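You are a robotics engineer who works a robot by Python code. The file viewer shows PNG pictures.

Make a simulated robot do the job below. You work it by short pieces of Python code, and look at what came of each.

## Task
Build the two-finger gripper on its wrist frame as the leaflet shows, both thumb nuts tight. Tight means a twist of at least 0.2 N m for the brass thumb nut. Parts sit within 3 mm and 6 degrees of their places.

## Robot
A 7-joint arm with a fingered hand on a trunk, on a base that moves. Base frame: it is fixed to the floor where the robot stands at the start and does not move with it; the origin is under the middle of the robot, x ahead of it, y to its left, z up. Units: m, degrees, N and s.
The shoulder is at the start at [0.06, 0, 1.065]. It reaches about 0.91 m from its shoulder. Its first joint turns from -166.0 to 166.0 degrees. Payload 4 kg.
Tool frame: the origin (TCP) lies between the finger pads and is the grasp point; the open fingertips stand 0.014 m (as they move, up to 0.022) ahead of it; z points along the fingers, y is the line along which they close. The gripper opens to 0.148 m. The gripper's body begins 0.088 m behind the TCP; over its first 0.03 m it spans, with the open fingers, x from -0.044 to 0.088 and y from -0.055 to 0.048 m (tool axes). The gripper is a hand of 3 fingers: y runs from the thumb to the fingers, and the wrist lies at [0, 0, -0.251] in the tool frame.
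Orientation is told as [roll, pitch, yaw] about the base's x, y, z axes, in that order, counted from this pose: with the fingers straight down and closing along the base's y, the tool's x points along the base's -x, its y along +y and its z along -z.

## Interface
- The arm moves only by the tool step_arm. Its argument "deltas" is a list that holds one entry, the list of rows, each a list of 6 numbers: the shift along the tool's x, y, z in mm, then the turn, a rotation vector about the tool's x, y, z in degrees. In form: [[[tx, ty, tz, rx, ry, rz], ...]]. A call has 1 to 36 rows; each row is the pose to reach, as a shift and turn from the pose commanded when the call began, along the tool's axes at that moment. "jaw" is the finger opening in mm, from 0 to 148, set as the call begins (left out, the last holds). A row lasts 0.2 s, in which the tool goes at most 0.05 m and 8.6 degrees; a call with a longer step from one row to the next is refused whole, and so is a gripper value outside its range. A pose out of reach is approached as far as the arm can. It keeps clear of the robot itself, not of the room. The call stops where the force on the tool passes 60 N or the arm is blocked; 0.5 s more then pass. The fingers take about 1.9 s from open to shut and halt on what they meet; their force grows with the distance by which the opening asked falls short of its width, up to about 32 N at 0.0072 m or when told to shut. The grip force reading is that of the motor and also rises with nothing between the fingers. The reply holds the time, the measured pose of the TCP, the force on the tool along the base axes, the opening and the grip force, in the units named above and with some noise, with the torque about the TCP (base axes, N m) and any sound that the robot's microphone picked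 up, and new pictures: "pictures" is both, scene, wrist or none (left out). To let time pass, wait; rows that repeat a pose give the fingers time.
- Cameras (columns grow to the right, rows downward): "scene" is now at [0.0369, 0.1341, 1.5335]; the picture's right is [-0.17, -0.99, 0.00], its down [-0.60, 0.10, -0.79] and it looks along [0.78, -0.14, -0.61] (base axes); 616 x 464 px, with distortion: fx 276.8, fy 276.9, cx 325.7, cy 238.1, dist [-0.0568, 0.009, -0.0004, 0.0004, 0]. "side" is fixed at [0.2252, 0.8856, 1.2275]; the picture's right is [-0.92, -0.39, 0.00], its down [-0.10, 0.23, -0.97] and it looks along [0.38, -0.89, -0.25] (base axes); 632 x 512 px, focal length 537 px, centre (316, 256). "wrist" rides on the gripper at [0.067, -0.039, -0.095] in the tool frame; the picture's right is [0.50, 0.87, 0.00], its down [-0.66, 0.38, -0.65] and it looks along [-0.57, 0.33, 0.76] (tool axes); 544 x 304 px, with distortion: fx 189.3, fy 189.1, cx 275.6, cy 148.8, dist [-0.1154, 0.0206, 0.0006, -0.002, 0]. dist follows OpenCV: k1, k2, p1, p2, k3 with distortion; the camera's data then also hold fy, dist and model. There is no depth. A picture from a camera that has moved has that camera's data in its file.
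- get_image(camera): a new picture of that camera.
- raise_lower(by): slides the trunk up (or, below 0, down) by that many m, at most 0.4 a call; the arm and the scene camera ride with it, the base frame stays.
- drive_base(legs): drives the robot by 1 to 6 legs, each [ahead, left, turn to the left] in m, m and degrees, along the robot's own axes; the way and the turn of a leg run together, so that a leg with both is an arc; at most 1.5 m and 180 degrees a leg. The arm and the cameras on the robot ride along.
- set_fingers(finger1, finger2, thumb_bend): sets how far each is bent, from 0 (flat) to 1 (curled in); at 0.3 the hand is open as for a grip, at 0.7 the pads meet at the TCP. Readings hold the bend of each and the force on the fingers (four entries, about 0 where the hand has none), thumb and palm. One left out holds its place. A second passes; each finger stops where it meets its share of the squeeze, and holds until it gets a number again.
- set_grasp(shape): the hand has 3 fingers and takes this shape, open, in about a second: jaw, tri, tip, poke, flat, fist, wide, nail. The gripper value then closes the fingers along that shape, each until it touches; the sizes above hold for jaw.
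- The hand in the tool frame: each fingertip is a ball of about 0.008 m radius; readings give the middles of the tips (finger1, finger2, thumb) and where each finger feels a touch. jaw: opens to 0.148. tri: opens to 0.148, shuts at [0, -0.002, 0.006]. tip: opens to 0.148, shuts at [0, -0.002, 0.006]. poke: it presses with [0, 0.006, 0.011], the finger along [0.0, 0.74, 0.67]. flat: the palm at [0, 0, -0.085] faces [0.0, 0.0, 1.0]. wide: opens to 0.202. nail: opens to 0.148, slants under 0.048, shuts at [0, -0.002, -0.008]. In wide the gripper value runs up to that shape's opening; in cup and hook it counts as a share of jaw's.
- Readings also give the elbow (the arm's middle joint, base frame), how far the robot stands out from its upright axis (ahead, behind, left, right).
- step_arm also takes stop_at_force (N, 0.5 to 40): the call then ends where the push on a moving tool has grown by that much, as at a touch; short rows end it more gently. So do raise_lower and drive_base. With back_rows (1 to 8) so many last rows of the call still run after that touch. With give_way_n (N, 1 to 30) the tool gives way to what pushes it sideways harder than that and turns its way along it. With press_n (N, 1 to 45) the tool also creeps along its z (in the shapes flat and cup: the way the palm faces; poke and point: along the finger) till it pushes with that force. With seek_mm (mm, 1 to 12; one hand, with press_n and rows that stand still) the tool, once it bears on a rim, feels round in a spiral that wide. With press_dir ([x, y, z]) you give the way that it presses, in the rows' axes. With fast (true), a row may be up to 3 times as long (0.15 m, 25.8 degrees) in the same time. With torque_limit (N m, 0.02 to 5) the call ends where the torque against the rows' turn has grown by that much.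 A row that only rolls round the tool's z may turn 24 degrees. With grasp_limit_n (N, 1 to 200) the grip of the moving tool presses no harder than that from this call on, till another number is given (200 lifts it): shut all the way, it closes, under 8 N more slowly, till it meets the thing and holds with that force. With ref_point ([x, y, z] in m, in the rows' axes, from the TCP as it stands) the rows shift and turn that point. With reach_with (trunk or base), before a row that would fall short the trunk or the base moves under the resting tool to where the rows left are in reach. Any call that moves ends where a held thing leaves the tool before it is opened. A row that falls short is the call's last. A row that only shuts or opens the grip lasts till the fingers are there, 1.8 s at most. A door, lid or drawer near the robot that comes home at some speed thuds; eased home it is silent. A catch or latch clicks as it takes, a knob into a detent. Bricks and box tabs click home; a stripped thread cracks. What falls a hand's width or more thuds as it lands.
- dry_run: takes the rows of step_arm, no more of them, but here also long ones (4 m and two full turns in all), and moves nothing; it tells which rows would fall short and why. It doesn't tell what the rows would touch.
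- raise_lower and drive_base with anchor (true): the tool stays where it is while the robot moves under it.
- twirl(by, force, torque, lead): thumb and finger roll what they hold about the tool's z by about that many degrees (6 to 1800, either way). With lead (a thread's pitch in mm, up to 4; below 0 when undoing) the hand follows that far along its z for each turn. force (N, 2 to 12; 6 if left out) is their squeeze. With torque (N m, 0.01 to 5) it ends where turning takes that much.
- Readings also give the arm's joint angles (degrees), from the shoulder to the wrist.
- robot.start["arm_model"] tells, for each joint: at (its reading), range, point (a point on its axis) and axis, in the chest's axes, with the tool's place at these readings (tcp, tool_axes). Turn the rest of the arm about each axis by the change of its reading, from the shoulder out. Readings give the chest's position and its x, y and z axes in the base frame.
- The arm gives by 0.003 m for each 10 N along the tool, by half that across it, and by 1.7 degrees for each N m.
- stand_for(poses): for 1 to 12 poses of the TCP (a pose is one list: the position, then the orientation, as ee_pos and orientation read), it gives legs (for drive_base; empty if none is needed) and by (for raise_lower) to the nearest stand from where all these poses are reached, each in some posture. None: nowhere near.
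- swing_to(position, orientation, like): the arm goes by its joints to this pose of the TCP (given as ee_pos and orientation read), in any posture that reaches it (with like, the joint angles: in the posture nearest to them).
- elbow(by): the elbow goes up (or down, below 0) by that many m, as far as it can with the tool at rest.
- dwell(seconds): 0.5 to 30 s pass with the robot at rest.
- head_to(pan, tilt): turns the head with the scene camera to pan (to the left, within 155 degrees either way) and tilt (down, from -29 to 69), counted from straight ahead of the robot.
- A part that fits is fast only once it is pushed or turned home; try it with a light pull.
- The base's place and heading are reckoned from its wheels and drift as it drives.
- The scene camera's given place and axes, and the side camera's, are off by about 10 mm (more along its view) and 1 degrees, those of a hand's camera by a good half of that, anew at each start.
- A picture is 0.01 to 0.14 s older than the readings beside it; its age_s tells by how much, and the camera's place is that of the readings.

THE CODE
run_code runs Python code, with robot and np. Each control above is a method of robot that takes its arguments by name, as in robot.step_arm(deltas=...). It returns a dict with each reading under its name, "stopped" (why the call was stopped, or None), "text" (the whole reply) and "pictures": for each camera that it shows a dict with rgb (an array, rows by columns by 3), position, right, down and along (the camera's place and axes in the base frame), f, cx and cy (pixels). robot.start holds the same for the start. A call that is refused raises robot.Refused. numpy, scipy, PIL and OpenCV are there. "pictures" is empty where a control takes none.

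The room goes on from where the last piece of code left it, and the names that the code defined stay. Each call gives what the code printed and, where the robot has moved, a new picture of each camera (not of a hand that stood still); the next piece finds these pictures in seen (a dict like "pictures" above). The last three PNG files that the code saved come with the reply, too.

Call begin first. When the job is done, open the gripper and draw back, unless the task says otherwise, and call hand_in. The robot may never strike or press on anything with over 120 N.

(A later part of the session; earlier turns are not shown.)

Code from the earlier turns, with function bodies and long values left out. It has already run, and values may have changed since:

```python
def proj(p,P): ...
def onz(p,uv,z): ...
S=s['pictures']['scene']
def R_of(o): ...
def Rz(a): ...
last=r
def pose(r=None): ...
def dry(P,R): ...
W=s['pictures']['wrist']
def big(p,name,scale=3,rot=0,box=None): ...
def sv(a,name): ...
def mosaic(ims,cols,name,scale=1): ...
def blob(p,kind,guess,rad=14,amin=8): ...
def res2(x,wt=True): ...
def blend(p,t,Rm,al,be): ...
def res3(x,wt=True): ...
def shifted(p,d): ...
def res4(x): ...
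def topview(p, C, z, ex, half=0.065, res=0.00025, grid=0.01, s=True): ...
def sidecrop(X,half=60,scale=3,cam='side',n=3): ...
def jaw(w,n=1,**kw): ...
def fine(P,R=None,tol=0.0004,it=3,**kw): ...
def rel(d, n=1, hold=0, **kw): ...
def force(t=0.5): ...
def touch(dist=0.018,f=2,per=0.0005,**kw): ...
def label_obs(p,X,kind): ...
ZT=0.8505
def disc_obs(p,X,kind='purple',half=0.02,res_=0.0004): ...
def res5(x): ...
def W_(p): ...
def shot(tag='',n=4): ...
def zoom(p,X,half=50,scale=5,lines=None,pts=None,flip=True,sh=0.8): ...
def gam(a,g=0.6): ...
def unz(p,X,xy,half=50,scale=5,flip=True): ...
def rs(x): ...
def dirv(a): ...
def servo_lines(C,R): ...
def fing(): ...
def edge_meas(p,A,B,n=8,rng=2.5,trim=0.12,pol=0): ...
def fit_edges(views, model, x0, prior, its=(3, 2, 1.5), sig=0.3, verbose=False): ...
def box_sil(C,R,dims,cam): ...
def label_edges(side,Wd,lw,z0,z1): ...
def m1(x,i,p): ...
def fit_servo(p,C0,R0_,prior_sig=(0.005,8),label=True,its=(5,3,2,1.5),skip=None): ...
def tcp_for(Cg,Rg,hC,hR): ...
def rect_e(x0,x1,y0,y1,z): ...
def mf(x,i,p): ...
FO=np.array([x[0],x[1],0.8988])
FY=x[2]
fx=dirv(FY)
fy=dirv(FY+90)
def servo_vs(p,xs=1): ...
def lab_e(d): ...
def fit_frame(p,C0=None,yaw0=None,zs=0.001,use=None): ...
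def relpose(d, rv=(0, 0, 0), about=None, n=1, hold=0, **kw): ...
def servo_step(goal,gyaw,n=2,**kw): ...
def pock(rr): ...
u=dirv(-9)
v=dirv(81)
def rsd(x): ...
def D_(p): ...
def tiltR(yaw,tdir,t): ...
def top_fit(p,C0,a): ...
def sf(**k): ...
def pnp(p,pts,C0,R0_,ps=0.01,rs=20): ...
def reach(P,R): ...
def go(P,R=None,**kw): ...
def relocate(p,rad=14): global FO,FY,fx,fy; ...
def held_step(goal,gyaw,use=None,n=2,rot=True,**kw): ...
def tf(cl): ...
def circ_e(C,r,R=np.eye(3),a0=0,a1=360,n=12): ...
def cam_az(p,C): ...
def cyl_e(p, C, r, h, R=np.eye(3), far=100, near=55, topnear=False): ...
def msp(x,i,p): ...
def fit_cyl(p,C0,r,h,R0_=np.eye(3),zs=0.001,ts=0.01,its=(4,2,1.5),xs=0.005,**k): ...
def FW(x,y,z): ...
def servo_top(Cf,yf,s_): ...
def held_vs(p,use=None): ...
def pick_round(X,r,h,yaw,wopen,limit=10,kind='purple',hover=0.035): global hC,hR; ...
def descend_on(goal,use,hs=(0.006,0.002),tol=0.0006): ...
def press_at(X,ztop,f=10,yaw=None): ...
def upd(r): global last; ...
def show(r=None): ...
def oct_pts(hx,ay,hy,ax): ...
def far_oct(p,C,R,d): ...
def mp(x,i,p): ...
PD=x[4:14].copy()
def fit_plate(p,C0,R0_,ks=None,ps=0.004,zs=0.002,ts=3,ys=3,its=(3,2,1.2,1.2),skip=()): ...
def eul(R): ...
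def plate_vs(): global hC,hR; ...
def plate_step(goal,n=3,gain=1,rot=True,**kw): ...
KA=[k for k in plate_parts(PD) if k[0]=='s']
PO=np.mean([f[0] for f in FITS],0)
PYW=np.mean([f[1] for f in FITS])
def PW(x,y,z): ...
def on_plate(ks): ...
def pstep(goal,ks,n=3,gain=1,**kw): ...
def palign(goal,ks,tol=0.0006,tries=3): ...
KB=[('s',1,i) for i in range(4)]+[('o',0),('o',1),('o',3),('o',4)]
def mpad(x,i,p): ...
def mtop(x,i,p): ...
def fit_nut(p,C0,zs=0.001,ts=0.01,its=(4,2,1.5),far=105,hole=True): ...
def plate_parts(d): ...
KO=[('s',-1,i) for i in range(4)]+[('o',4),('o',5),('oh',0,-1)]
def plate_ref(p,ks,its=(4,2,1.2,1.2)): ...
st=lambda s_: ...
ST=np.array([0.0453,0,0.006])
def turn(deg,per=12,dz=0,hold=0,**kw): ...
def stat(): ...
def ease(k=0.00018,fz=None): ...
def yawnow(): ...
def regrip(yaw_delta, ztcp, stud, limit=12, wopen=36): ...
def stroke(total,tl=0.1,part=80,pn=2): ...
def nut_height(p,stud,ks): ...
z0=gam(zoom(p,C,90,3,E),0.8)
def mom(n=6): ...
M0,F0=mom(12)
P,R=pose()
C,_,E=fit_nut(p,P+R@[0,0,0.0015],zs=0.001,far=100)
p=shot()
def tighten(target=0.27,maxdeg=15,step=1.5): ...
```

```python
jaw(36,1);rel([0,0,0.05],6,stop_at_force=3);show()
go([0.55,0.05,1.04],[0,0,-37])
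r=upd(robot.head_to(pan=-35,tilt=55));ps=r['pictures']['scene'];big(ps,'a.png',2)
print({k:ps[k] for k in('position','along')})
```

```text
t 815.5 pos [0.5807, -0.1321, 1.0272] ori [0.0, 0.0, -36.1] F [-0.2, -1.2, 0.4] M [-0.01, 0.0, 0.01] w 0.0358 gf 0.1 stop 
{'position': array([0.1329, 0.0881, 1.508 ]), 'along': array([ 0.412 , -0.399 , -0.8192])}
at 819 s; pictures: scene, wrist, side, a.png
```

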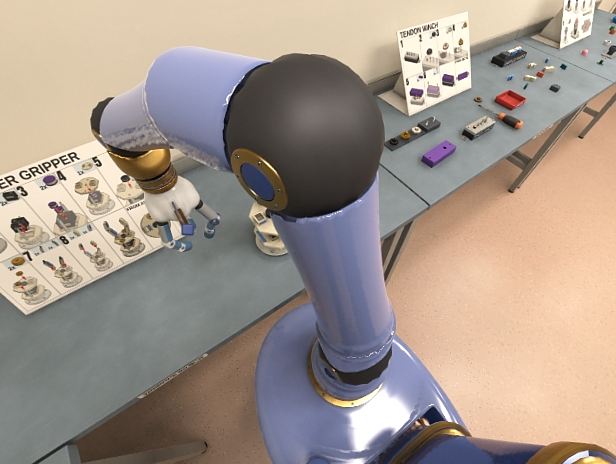

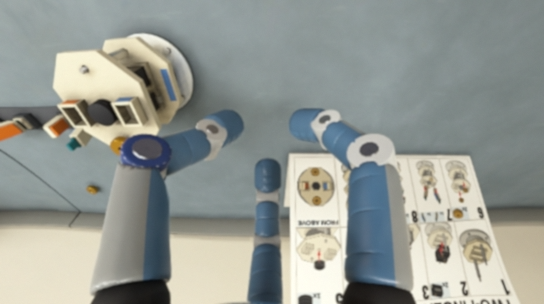

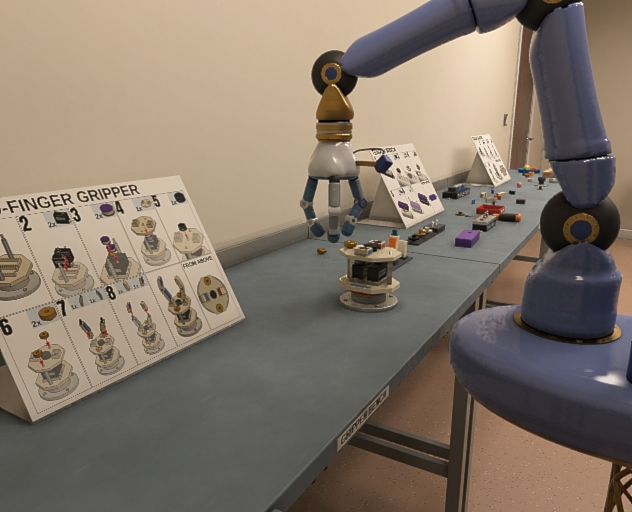

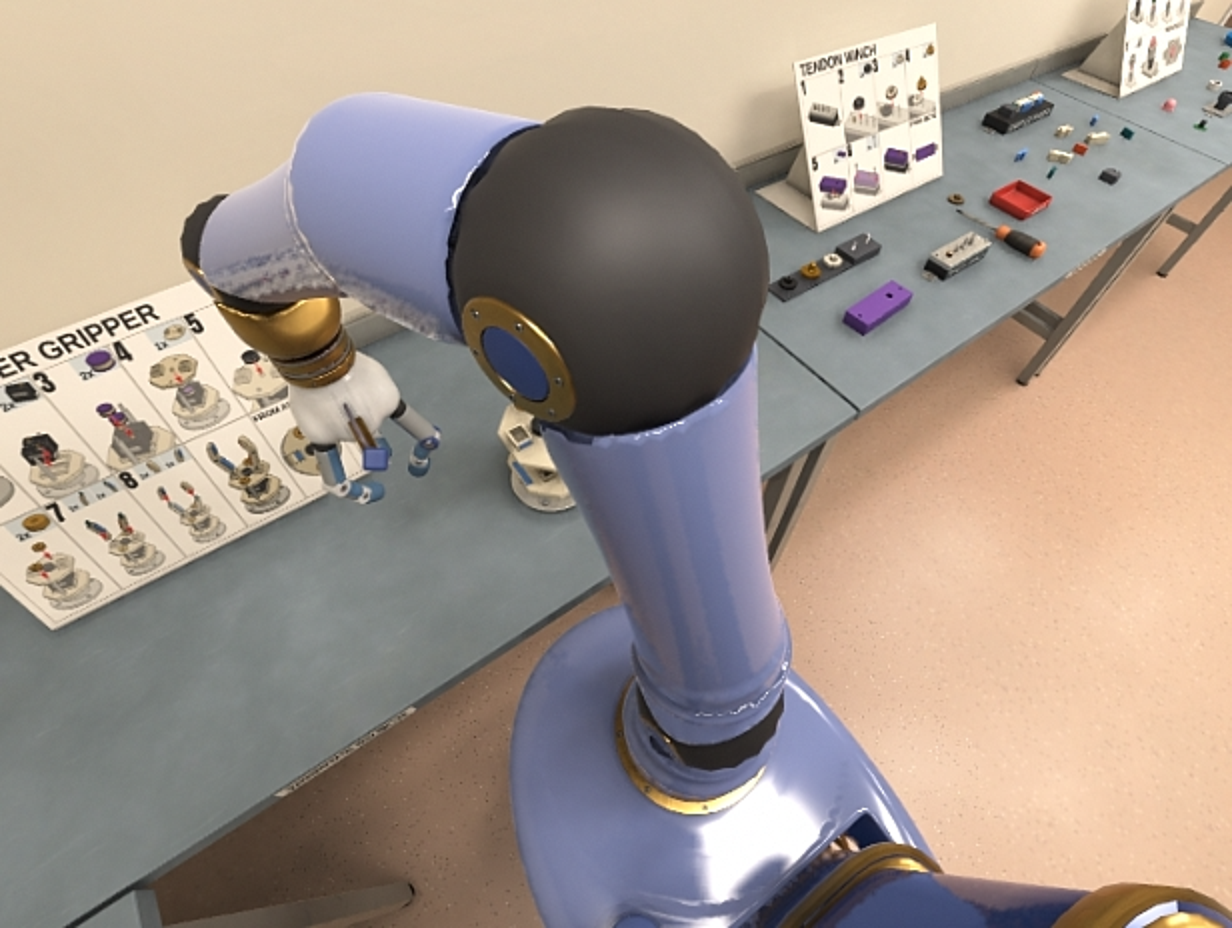

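```python
for uv in((439,428),(456,426)): X=onz(S,uv,0);print('leg',X@u,X@v)
for uv in((203,17),(218,25)): X=onz(W,uv,0);print('legw',X@u,X@v)
for z in(0.1,0.25):
    print(z,[round(np.linalg.norm(onz(W,uv,z)[:2]),3) for uv in((285,15),(295,48),(335,72))])
upd(robot.head_to(pan=-10,tilt=38))
for dv in(-0.2,-0.25,-0.3):
    c=np.array(last['chest position']);shift=(dv-c@v)*v
    print(dv,[dry(np.array([X_nut2[0],X_nut2[1],z])-shift,[0,0,-37])[:150].split('\n')[0] for z in(0.866,0.9)])
```

```text
leg 0.4732140300919815 -0.42235833185798766
leg 0.47846923355705406 -0.5095263755895497
legw 0.471943316809616 -0.5421717936099495
legw 0.4575699146612294 -0.4548932877005036
0.1 [np.float64(0.275), np.float64(0.279), np.float64(0.304)]
0.25 [np.float64(0.281), np.float64(0.272), np.float64(0.255)]
-0.2 ['would fall short: row 9 (row 9: the arm is stretched; short by 0.023 m and 0.0 degrees; no clear posture reaches the last pose from here; it does with', 'would fall short: row 9 (row 9: the arm is stretched; short by 0.028 m and 0.0 degrees; no clear posture reaches the last pose from here; it does with']
-0.25 ['would fall short: row 9 (row 9: the arm is stretched; short by 0.014 m and 0.0 degrees; no clear posture reaches the last pose from here; it does with', 'would fall short: row 8 (row 8: the arm is stretched; short by 0.018 m and 0.0 degrees; no clear posture reaches the last pose from here; it does with']
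-0.3 ['would fall short: row 8 (row 8: the arm is stretched; short by 0.009 m and 0.0 degrees; no clear posture reaches the last pose from here; it does with', 'would fall short: row 8 (row 8: the arm is stretched; short by 0.013 m and 0.0 degrees; no clear posture reaches the last pose from here; it does with']
at 820 s; pictures: scene, wrist, side
```

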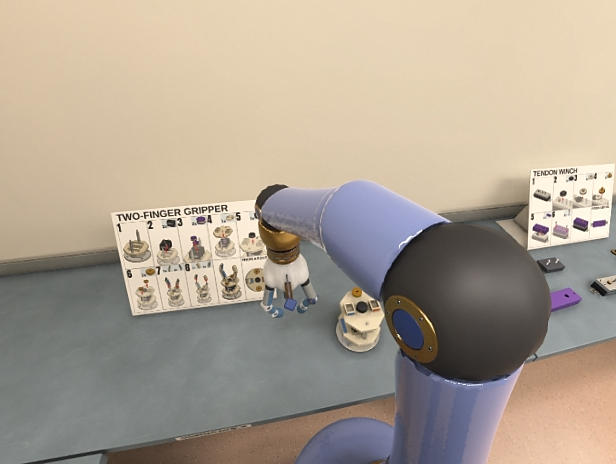

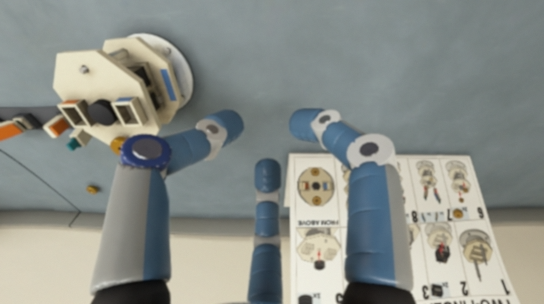

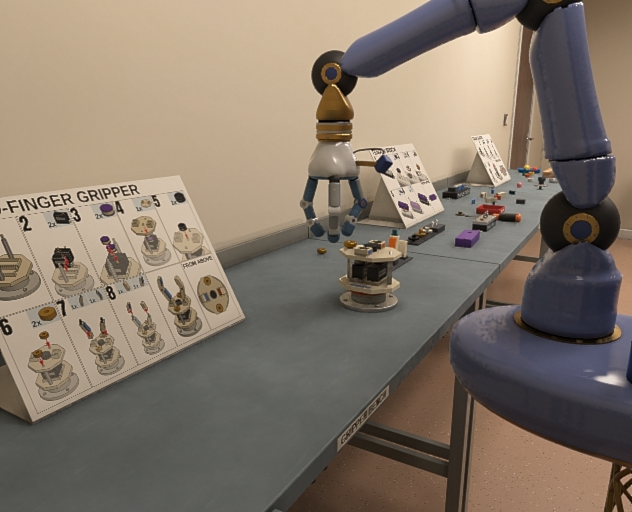

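```python
jaw(110);go([FO[0],FO[1]+0.1,1.05],[0,0,-37])
r=upd(robot.drive_base(legs=[[0,-0.30,0]]));c=np.array(last['chest position']);print(c@u,c@v,last['robot x, y, heading'])
go([PO[0],PO[1],1.03],[0,0,-37]);p=shot()
def reloc_plate(p):
    global PO,PYW,FO,FY,fx,fy
    c=blob(p,'dark',proj(p,PO+[0,0,0.008]),18,amin=100);C0=onz(p,c,PO[2]+0.008);C0[2]=PO[2]
    ks=KA+[k for k in far_oct(p,C0,Rz(PYW),PD) if k[1] in(1,3,5,7)]
    C,Rp,E=fit_plate(p,C0,Rz(PYW),ks=ks,ts=0.2,zs=0.001,its=(2.5,2,1.2,1.2));d=C-PO;print('plate moved',d*1000,eul(Rp)[0]-PYW);d[2]=0
    PO=PO+d;FO=FO+d;dy=eul(Rp)[0]-PYW;PYW+=dy;FY+=dy;fx=dirv(FY);fy=dirv(FY+90);return E,d
E,d=reloc_plate(p);z0=zoom(p,PO,70,4,E)
Xn=np.array([X_nut2[0],X_nut2[1],ZT])+d
Rt=tiltR(-39,-9,5.5);jaw(50)
go([0.66,-0.35,1.02],[0,0,-39]);go([Xn[0]-0.04,Xn[1],0.96],Rt)
print(dry([Xn[0],Xn[1],0.866],Rt))
go([Xn[0]-0.004,Xn[1],0.895],Rt,step=0.01,stop_at_force=3);print(last['joint angles'])
p=shot();c=onz(p,blob(p,'brass',proj(p,Xn+[0,0,0.012]),16),ZT+0.012);C,_,E=fit_nut(p,np.array([c[0],c[1],ZT+0.014]));print(C)
mosaic([z0,zoom(p,C,70,4,E)],2,'a.png')
```

```text
0.11102609141361244 -0.2969881092323667 [0.059, -0.3085, -8.3]
plate moved [-0.0373  6.2976  1.3509] -0.7766666666666673
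every row is in reach
fingertips at the last pose, as now bent (base frame): [[0.768, -0.415, 0.858], [0.811, -0.452, 0.863], [0.759, -0.472, 0.858]]
[5.0, 64.3, 6.8, 38.8, -6.4, 72.0, -60.1]
[ 0.7779 -0.451   0.8642]
at 836 s; pictures: scene, wrist, side, a.png
```

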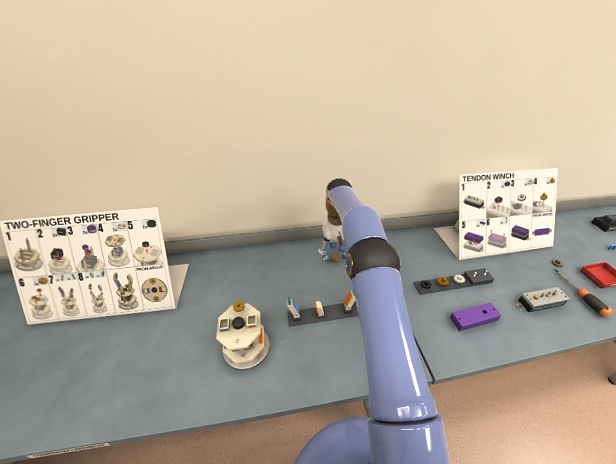

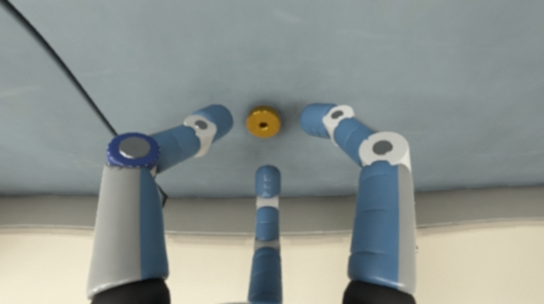

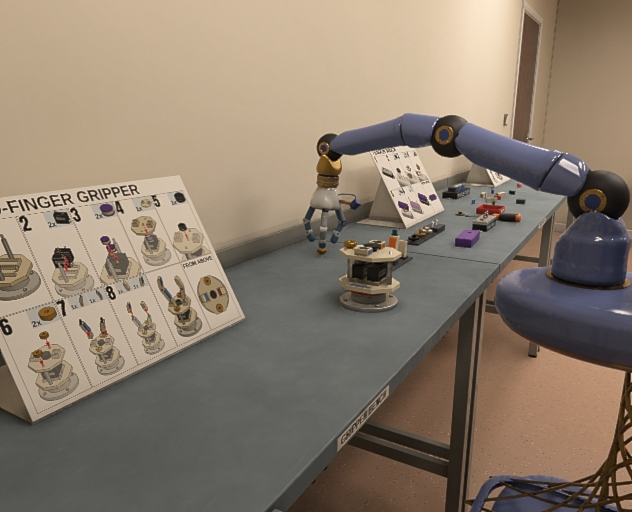

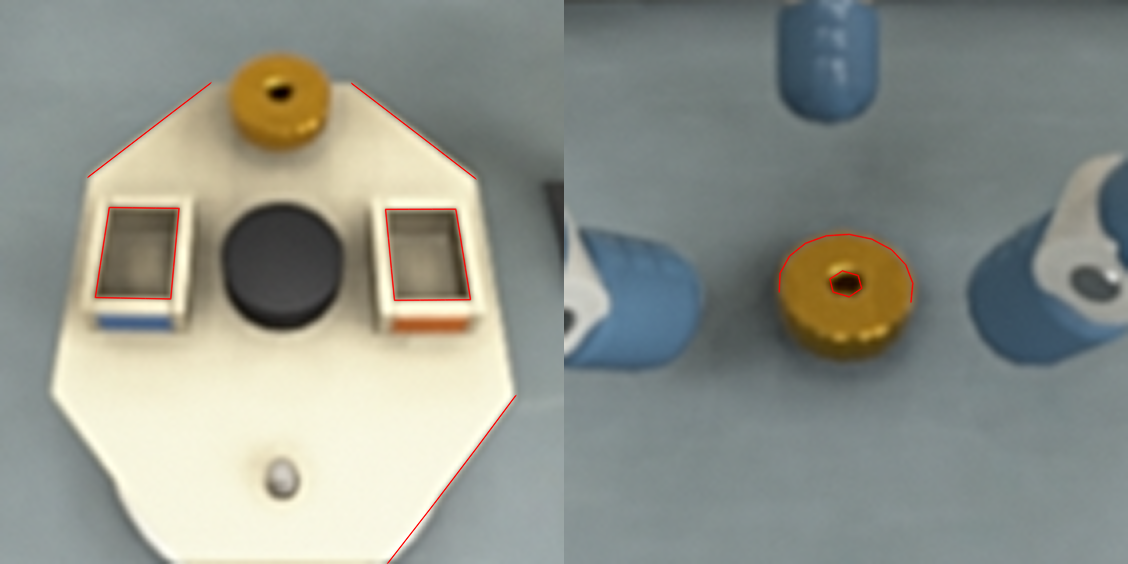

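```python
import inspect
print(pose())
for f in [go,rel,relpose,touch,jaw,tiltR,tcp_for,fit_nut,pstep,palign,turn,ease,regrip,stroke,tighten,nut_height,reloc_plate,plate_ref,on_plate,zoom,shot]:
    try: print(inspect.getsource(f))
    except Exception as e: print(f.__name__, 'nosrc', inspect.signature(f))
p=shot()
sv(p['rgb'],'a.png') if False else None
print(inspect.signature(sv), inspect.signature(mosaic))
```

```text
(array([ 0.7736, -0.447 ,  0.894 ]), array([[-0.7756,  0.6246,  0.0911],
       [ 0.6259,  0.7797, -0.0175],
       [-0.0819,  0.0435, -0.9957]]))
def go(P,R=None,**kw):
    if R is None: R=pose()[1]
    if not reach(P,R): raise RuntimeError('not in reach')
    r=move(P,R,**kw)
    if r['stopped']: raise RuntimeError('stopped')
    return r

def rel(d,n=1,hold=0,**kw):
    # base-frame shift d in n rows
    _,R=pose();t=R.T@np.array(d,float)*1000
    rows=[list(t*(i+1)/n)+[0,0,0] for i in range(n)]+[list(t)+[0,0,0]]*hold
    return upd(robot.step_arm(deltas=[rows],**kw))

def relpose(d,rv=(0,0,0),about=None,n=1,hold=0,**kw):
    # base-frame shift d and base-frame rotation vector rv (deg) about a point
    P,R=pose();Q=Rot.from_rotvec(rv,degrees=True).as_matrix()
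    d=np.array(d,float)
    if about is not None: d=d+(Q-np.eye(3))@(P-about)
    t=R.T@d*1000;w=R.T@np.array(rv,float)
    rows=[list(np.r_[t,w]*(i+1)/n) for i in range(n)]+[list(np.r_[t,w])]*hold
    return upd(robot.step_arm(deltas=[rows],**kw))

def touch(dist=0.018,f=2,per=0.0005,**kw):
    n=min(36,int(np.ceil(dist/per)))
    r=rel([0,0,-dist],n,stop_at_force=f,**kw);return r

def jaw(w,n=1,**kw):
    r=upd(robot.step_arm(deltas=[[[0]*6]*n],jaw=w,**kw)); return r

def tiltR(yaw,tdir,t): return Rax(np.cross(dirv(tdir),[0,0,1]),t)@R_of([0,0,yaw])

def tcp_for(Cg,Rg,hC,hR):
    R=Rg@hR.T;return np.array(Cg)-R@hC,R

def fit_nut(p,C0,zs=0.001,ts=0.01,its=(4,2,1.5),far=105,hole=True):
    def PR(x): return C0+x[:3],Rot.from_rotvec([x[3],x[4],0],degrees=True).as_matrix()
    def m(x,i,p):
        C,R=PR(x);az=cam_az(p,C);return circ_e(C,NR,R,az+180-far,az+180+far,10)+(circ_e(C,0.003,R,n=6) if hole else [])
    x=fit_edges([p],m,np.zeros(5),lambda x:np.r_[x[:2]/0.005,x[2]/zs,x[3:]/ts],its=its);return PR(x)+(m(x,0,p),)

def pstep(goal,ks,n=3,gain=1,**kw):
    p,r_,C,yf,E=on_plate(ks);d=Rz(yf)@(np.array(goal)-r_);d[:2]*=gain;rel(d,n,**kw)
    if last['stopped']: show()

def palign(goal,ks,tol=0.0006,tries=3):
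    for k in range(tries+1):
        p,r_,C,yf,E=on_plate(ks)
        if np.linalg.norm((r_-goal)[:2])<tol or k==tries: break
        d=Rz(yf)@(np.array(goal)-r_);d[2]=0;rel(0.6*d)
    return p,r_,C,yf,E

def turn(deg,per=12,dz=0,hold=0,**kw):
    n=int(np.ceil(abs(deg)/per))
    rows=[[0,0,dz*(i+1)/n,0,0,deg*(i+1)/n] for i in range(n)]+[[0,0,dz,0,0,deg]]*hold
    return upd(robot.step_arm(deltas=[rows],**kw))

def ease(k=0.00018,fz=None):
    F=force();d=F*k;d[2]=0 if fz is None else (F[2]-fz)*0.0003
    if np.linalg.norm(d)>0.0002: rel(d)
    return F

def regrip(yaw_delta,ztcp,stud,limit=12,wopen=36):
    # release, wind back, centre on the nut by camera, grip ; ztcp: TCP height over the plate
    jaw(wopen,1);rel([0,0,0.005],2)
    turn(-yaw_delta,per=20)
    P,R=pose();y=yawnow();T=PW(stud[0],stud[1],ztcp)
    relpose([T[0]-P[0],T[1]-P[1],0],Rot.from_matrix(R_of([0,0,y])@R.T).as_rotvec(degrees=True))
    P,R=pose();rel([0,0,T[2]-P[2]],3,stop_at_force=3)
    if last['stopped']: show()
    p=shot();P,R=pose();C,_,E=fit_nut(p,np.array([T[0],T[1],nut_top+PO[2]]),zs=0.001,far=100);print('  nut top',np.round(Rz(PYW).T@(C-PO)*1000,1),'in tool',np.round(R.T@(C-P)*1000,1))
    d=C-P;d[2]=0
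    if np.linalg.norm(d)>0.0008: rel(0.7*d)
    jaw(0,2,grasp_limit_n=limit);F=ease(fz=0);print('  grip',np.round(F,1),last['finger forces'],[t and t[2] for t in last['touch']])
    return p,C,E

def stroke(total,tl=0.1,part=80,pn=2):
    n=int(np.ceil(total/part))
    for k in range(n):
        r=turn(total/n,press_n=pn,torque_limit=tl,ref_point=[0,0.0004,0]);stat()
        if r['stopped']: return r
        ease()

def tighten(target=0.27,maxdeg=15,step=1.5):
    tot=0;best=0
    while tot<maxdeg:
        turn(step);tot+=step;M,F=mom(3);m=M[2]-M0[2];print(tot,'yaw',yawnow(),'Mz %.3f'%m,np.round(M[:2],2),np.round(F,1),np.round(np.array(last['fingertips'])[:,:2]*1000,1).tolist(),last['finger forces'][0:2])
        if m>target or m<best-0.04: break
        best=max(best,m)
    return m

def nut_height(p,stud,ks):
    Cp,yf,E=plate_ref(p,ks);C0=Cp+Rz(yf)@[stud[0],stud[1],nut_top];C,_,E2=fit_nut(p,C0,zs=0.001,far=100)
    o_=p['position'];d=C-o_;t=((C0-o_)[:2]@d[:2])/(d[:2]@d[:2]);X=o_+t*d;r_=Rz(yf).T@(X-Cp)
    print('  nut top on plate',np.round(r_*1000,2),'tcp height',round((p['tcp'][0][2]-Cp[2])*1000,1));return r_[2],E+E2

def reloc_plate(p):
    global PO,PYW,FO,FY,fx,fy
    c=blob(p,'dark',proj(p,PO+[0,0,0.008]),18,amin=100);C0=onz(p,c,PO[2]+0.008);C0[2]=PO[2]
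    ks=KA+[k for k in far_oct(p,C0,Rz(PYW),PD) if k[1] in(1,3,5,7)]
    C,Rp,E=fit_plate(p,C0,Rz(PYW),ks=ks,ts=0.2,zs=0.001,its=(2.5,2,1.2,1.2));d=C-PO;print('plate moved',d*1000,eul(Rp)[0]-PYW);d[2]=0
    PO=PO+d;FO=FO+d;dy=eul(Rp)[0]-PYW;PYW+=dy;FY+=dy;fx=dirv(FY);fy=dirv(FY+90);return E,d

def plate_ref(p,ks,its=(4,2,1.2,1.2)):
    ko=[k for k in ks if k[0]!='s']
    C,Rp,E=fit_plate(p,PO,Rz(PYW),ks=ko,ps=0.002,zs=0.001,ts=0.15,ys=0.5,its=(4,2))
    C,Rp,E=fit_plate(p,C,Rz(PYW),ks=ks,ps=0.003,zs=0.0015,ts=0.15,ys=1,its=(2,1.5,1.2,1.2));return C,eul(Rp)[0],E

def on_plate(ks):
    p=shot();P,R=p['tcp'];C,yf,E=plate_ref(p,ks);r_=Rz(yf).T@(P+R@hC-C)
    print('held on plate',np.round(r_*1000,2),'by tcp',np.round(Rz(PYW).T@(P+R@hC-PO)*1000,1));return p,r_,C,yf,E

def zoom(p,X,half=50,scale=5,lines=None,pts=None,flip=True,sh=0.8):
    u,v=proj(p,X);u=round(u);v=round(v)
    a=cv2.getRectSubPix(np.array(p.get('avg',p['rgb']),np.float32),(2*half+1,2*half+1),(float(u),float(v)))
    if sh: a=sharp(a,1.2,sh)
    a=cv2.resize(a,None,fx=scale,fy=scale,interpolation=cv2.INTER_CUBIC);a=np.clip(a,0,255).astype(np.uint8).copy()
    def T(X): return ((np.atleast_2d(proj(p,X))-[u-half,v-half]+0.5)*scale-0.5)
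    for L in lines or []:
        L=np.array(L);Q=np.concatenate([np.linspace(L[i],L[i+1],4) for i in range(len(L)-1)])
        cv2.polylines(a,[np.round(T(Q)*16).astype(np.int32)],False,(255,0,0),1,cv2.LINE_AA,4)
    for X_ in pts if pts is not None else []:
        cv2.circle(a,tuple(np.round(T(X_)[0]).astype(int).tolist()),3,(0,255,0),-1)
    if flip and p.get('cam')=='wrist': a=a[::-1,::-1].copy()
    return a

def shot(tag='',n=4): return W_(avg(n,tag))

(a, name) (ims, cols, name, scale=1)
at 836 s; pictures: none, as the robot has not moved
```

```python
p=shot()
C,Rn,E=fit_nut(p,np.array([0.7779,-0.4510,0.8642]))
print(C, p['tcp'][0], Rt.T@(C-p['tcp'][0]))
sv(zoom(p,C,70,5,lines=E),'a.png')
sv(p['rgb'],'b.png')
show()
```

```text
[ 0.778  -0.4511  0.864 ] [ 0.7736 -0.447   0.894 ] [-0.0035 -0.0018  0.0303]
t 836.0 pos [0.7736, -0.447, 0.894] ori [2.5, -4.7, -38.9] F [-0.8, -1.1, 0.3] M [0.01, -0.02, -0.02] w 0.0499 gf 0.2 stop 
at 836 s; pictures: a.png, b.png
```

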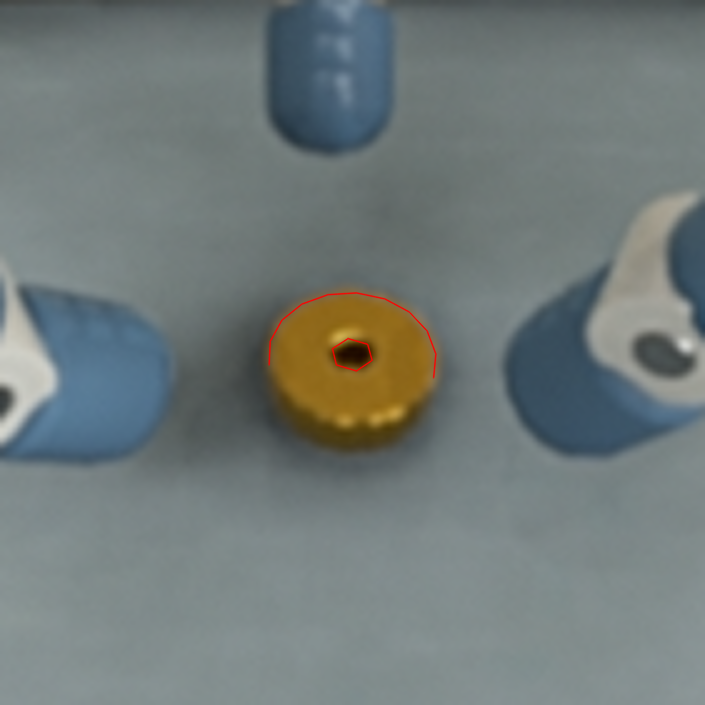

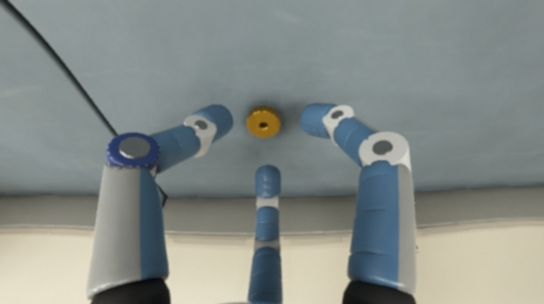

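```python
G=np.array([C[0],C[1],ZT+0.0115])-Rt@[0,0,0.006]
print(G,dry(G,Rt))
go(G+[0,0,0.010],Rt)
jaw(38,1)
p=shot();C,Rn,E=fit_nut(p,C);P,R=p['tcp'];print(C,P,R.T@(C-P))
G=np.array([C[0],C[1],ZT+0.0115])-Rt@[0,0,0.006]
d=G-P
rel([d[0],d[1],0]);rel([0,0,d[2]],10,stop_at_force=2);show()
p=shot();C,Rn,E=fit_nut(p,C);P,R=p['tcp'];print(C,P,R.T@(C-P))
sv(zoom(p,C,70,5,lines=E),'a.png')
```

```text
[ 0.7775 -0.451   0.868 ] every row is in reach
fingertips at the last pose, as now bent (base frame): [[0.768, -0.419, 0.861], [0.811, -0.456, 0.866], [0.759, -0.476, 0.861]]
[ 0.7774 -0.4506  0.8662] [ 0.778  -0.4503  0.8797] [ 0.0014 -0.0013  0.0134]
t 840.5 pos [0.7767, -0.45, 0.8663] ori [3.0, -4.7, -39.5] F [-0.1, 0.3, 0.1] M [-0.07, 0.0, 0.03] w 0.0381 gf 0.0 stop 
[ 0.7768 -0.4521  0.8651] [ 0.7767 -0.45    0.8663] [-0.0013 -0.0016  0.0012]
at 841 s; pictures: scene, wrist, side, a.png
```

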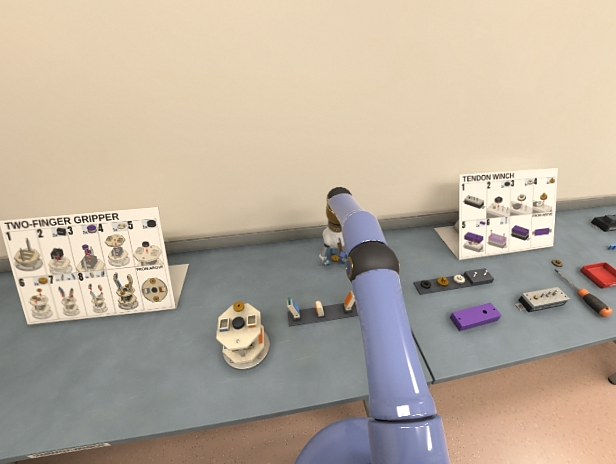

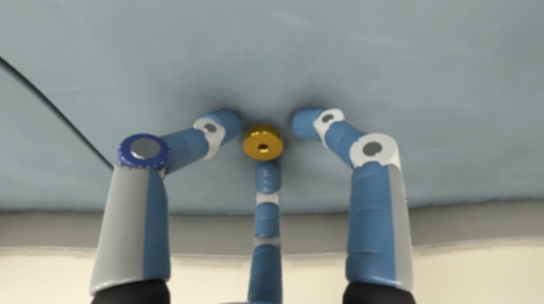

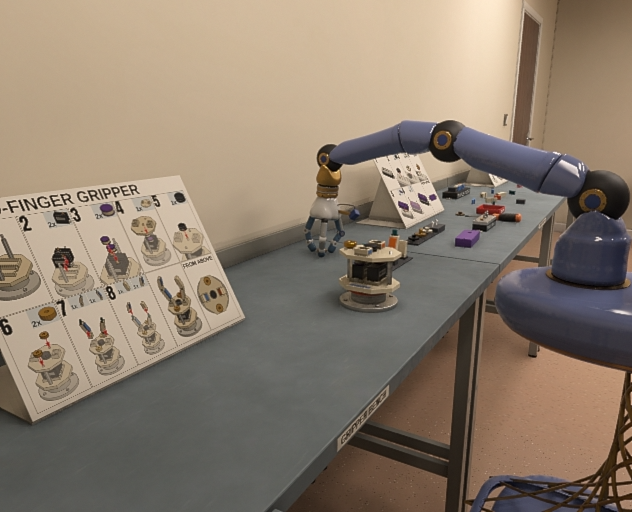

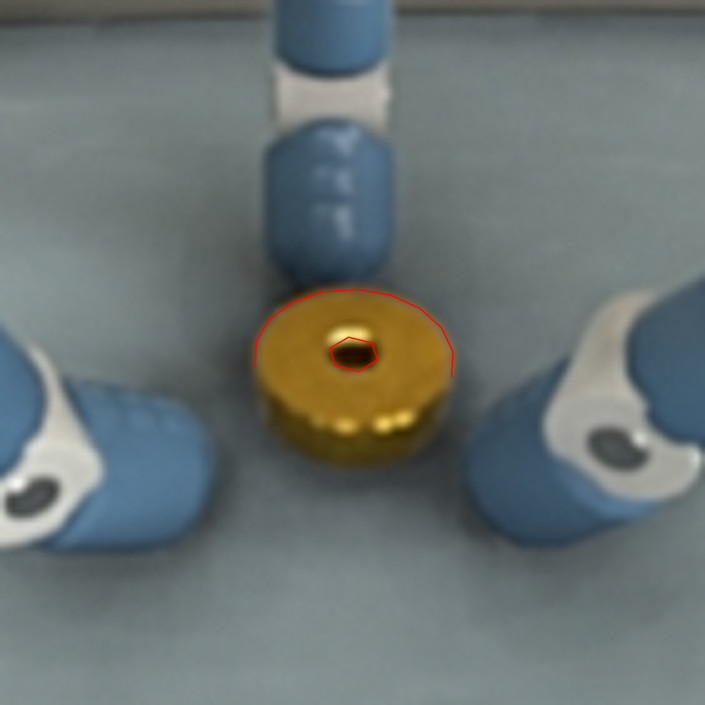

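```python
rel([0,-0.001,0])
jaw(0,2,grasp_limit_n=8);show();print(last['finger forces'],last['touch'])
rel([0,0,0.008],3);show()
p=shot();P,R=p['tcp'];C2,Rn,E=fit_nut(p,C+[0,0,0.008],ts=3);print(C2,R.T@(C2-P),eul(Rn))
sv(zoom(p,C2,70,5,lines=E),'a.png')
```

```text
t 842.1 pos [0.7772, -0.4509, 0.8662] ori [3.0, -4.7, -39.5] F [-0.02, -0.34, 0.92] M [-0.01, 0.01, -0.03] w 0.0224 gf 4.7 stop 
[2.1, 0.8, 0.1, 0.0, 0.6, 0.0] [[0.0145, 0.0062, 0.0109], [-0.0123, 0.0058, 0.0055], [0.0005, -0.0129, 0.0054]]
t 843.2 pos [0.7786, -0.4512, 0.8742] ori [3.0, -4.8, -39.5] F [0.4, -0.9, -0.4] M [-0.02, -0.01, 0.02] w 0.0229 gf 5.9 stop 
[ 0.7783 -0.4509  0.8726] [ 0.0005 -0.      0.0016] [-0.   -1.05  0.37]
at 843 s; pictures: scene, wrist, side, a.png
```

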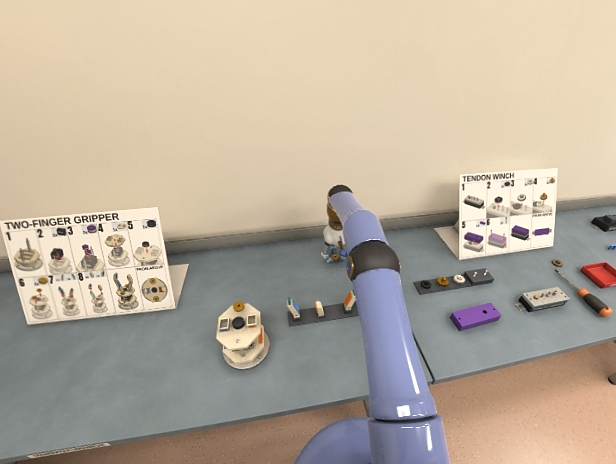

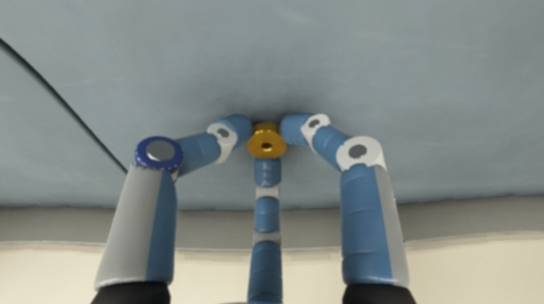

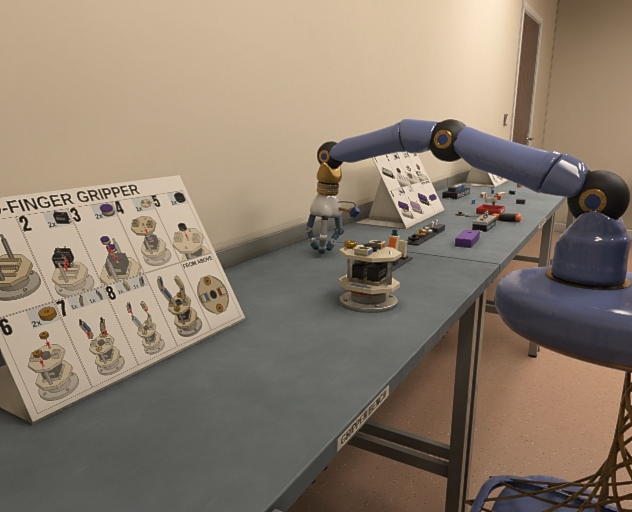

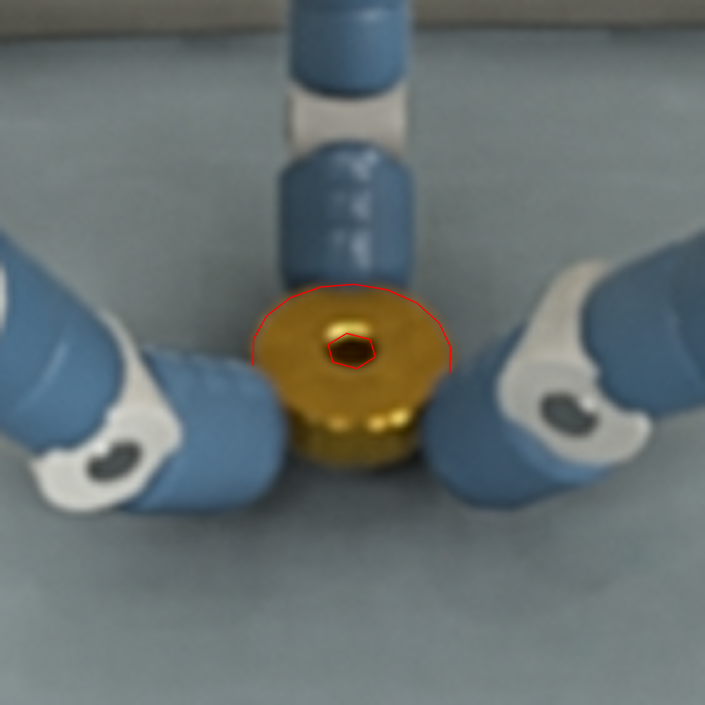

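```python
d=-0.05*dirv(-25)
rel(d,5);show()
touch(0.012,1.5,per=0.0005);show()
jaw(36,1)
rel([0,0,0.008],2)
p=shot();P,R=p['tcp'];C,Rn,E=fit_nut(p,np.array([C2[0]+d[0],C2[1]+d[1],ZT+0.014]));print(C,R.T@(C-P))
sv(zoom(p,C,70,5,lines=E),'a.png')
print(dry([C[0],C[1],ZT+0.016],R_of([0,0,-39])))
```

```text
t 844.6 pos [0.7328, -0.4297, 0.8739] ori [3.0, -4.8, -39.5] F [-0.3, 0.9, -0.9] M [0.0, -0.03, -0.02] w 0.0207 gf 5.3 stop 
t 848.7 pos [0.7318, -0.4315, 0.8661] ori [3.0, -4.7, -39.5] F [0.6, 0.0, 0.5] M [-0.01, 0.05, 0.0] w 0.0212 gf 6.5 stop stopped in row 18: the force on the tool changed by as much as was ask
[ 0.7294 -0.4301  0.8641] [ 0.0035 -0.0018  0.0088]
every row is in reach
fingertips at the last pose, as now bent (base frame): [[0.72, -0.405, 0.862], [0.756, -0.433, 0.862], [0.713, -0.45, 0.862]]
at 851 s; pictures: scene, wrist, side, a.png
```

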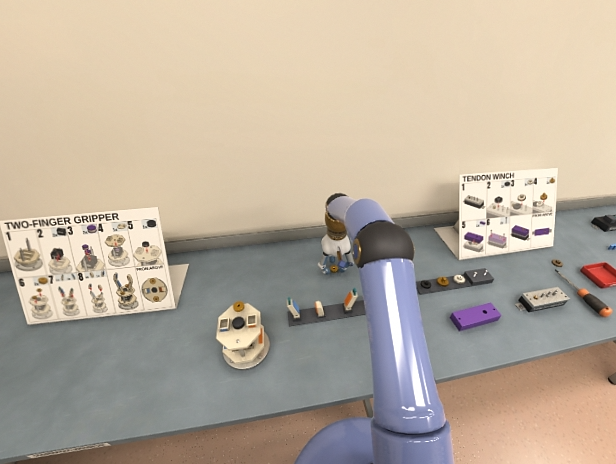

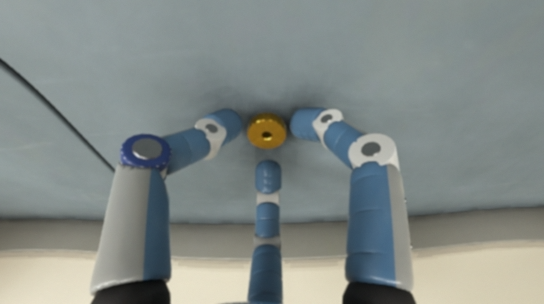

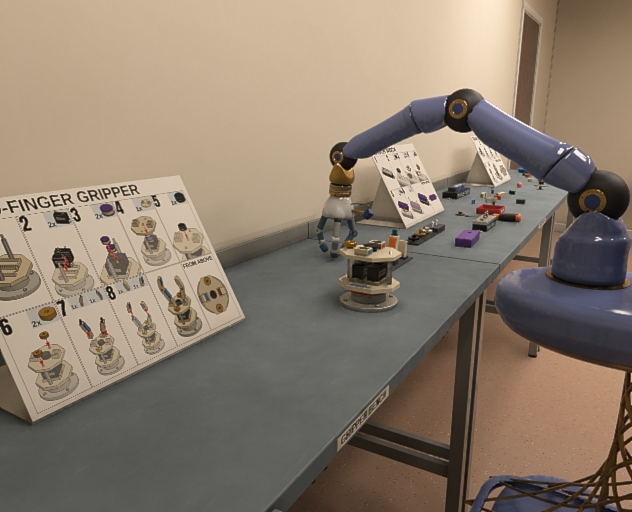

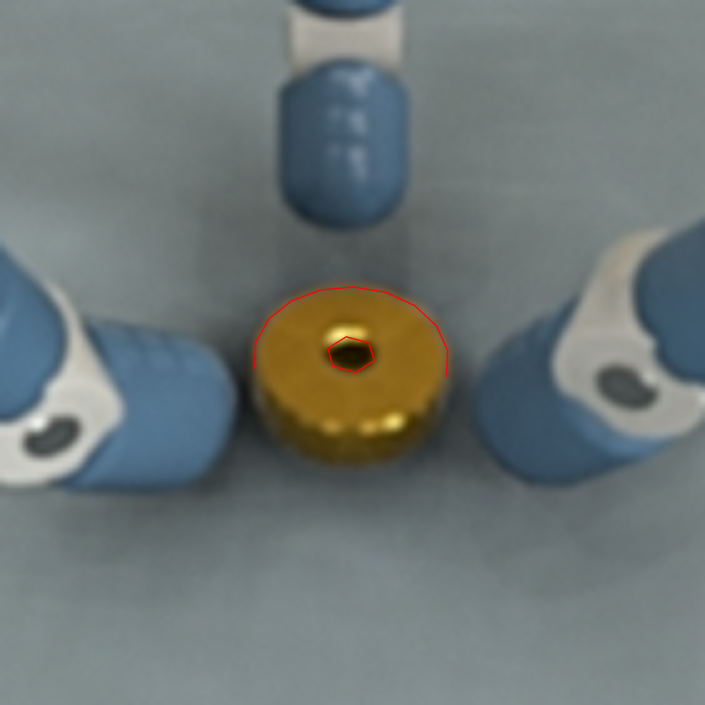

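```python
Ru=R_of([0,0,-39])
go([C[0],C[1],0.877],Ru)
for k in range(2):
    p=shot();P,R=p['tcp'];C,Rn,E=fit_nut(p,np.array([C[0],C[1],ZT+0.014]));print(C,R.T@(C-P))
    d=C-P;d[2]=0
    if np.linalg.norm(d)>0.0008: rel(0.8*d)
touch(0.016,1.5,per=0.0005);show()
zt=pose()[0][2]
rel([0,0,0.003]);jaw(33,1)
p=shot();P,R=p['tcp'];C,Rn,E=fit_nut(p,np.array([C[0],C[1],ZT+0.014]));print(C,P,R.T@(C-P))
sv(zoom(p,C,70,5,lines=E),'a.png')
```

```text
[ 0.7293 -0.4312  0.8657] [ 0.0002 -0.0004  0.0131]
[ 0.7293 -0.4311  0.8657] [ 0.0002 -0.0004  0.0131]
t 858.2 pos [0.7287, -0.4302, 0.8652] ori [-0.3, -0.3, -38.7] F [1.0, 0.1, 0.5] M [0.0, -0.03, -0.03] w 0.0359 gf 0.1 stop stopped in row 30: the force on the tool changed by as much as was ask
[ 0.7293 -0.4304  0.8663] [ 0.7302 -0.4305  0.8685] [ 0.0008 -0.0005  0.0022]
at 859 s; pictures: scene, wrist, side, a.png
```

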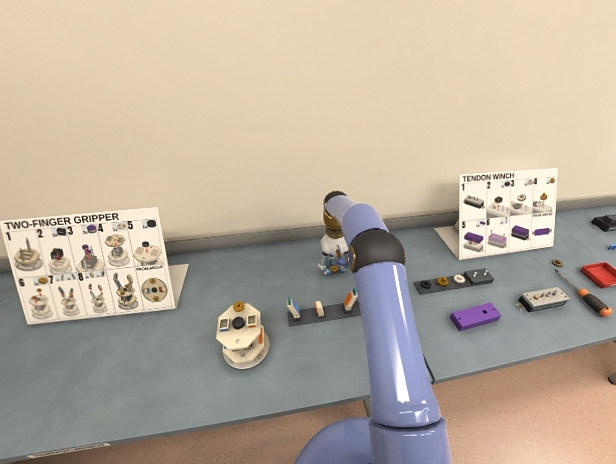

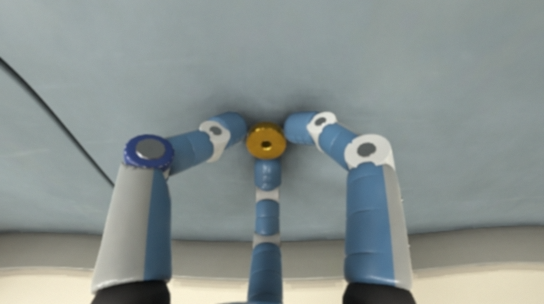

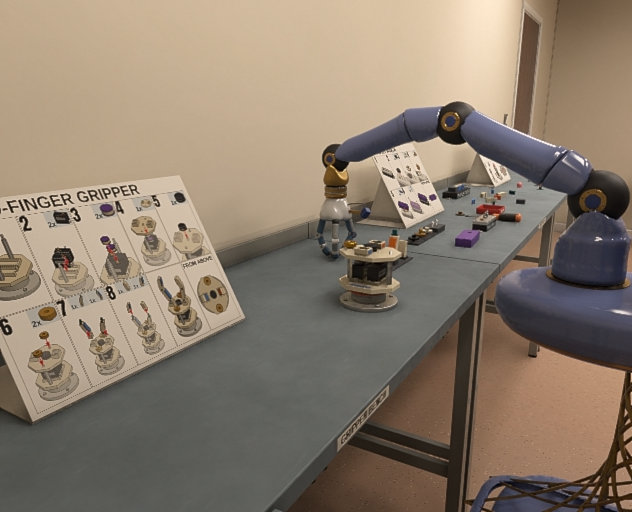

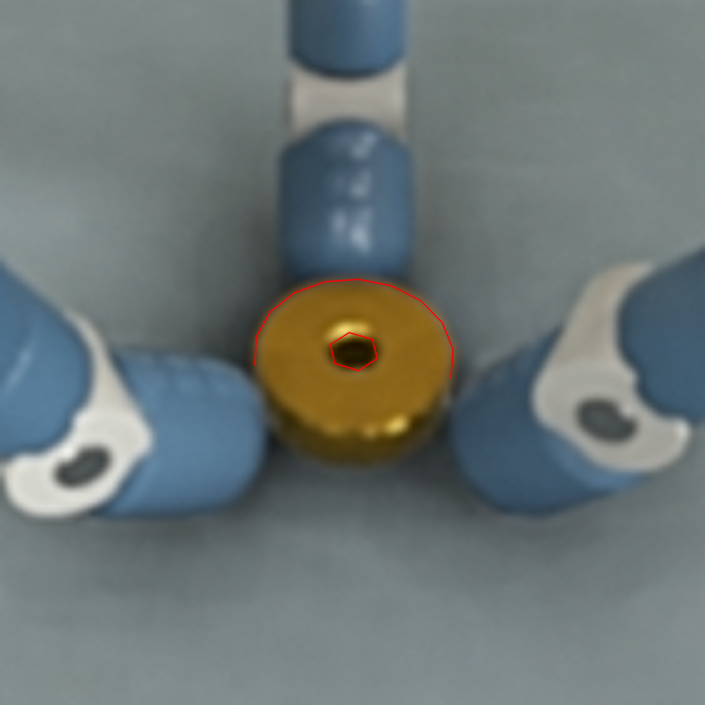

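```python
jaw(0,2,grasp_limit_n=12);show();print(last['finger forces'],last['touch'])
zg=pose()[0][2]
rel([0,0,0.02],3);show()
p=shot();P,R=p['tcp'];C2,Rn,E=fit_nut(p,P+R@[0,0.0005,0.0035],ts=3);print(C2,R.T@(C2-P),eul(Rn),zg-ZT)
sv(zoom(p,C2,70,5,lines=E),'a.png')
print(last['joint angles'],last['elbow'])
print(KO,KA,KB)
print(PD)
```

```text
t 860.7 pos [0.7313, -0.4291, 0.8682] ori [-0.4, -0.2, -38.7] F [0.09, -0.01, 0.03] M [0.0, -0.03, 0.01] w 0.0216 gf 8.8 stop 
[7.1, 7.4, 0.1, 0.0, 7.6, 0.0] [[0.0111, 0.008, 0.0063], [-0.0116, 0.0074, 0.006], [-0.0007, -0.013, 0.0067]]
t 861.7 pos [0.731, -0.4287, 0.8877] ori [-0.3, -0.3, -38.7] F [0.0, 1.2, -1.2] M [-0.01, -0.06, 0.0] w 0.0216 gf 8.5 stop 
[ 0.7319 -0.4284  0.8833] [-0.0005  0.0008  0.0044] [-0.01  1.6  -0.57] 0.017699999999999938
[4.8, 57.3, 6.9, 53.5, -6.5, 69.5, -58.4] [0.4205, -0.383, 1.2177]
[('s', -1, 0), ('s', -1, 1), ('s', -1, 2), ('s', -1, 3), ('o', 4), ('o', 5), ('oh', 0, -1)] [('s', 1, 0), ('s', 1, 1), ('s', 1, 2), ('s', 1, 3), ('s', -1, 0), ('s', -1, 1), ('s', -1, 2), ('s', -1, 3)] [('s', 1, 0), ('s', 1, 1), ('s', 1, 2), ('s', 1, 3), ('o', 0), ('o', 1), ('o', 3), ('o', 4)]
[0.0603 0.0201 0.0505 0.0279 0.0451 0.003  0.0321 0.0112 0.0082 0.0129]
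at 862 s; pictures: scene, wrist, side, a.png
```

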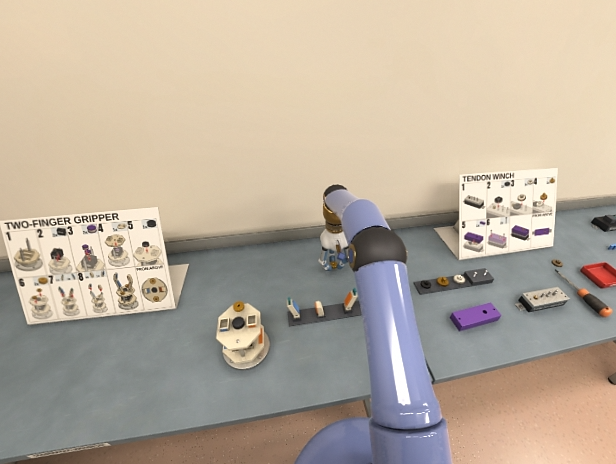

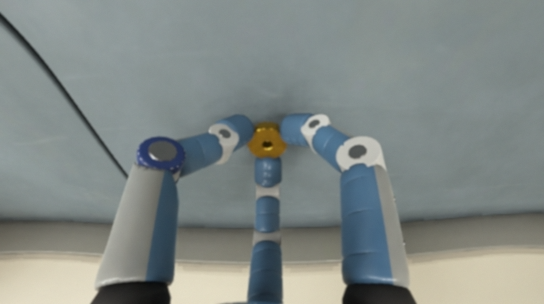

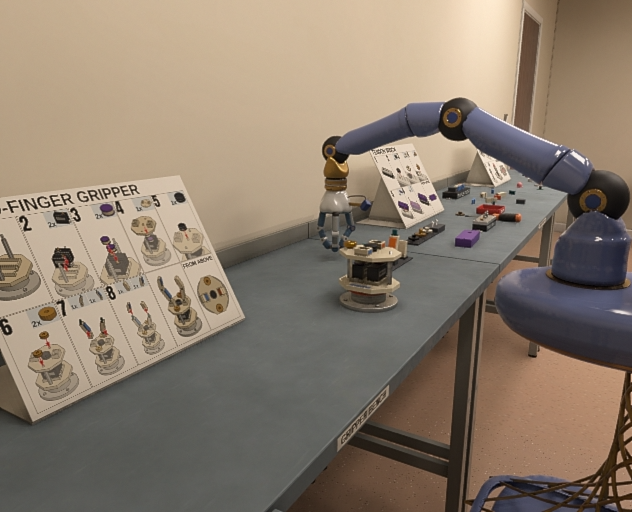

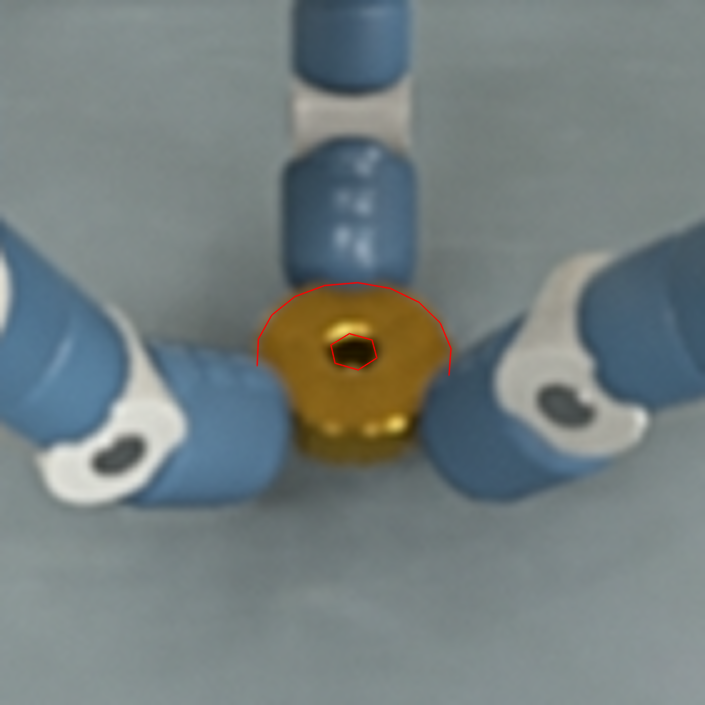

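```python
hC=np.array([-0.0003,0.0007,0.0177])
P,R=pose()
go([P[0]-0.03,P[1]+0.01,1.04],Ru)
ST2=(-0.045,0.0)
T=PW(ST2[0],ST2[1],0.075)
go(T,R_of([0,0,-37]));show();print(last['joint angles'],last['elbow'])
p=shot()
E,d=reloc_plate(p)
sv(zoom(p,PO,80,4,lines=E),'a.png')
for y in (80,90,95): print(y,dry(PW(ST2[0],ST2[1],0.03),R_of([0,0,y]))[:200])
```

```text
t 866.4 pos [0.4929, -0.1116, 1.0351] ori [-0.1, 0.1, -37.0] F [0.4, 0.0, 0.2] M [-0.02, 0.03, 0.03] w 0.0218 gf 8.7 stop 
[-21.9, 14.3, 18.6, 100.5, -4.9, 66.1, -19.4] [0.2354, -0.2815, 1.3833]
plate moved [-14.6003  -4.062   -0.4262] -5.249999999999999
80 every row is in reach
fingertips at the last pose, as now bent (base frame): [[0.467, -0.127, 0.986], [0.473, -0.096, 0.985], [0.496, -0.116, 0.985]]
90 every row is in reach
fingertips at the last pose, as now bent (base frame): [[0.47, -0.129, 0.986], [0.47, -0.097, 0.985], [0.497, -0.113, 0.985]]
95 every row is in reach
fingertips at the last pose, as now bent (base frame): [[0.471, -0.13, 0.986], [0.468, -0.098, 0.985], [0.497, -0.111, 0.985]]
at 866 s; pictures: scene, wrist, side, a.png
```

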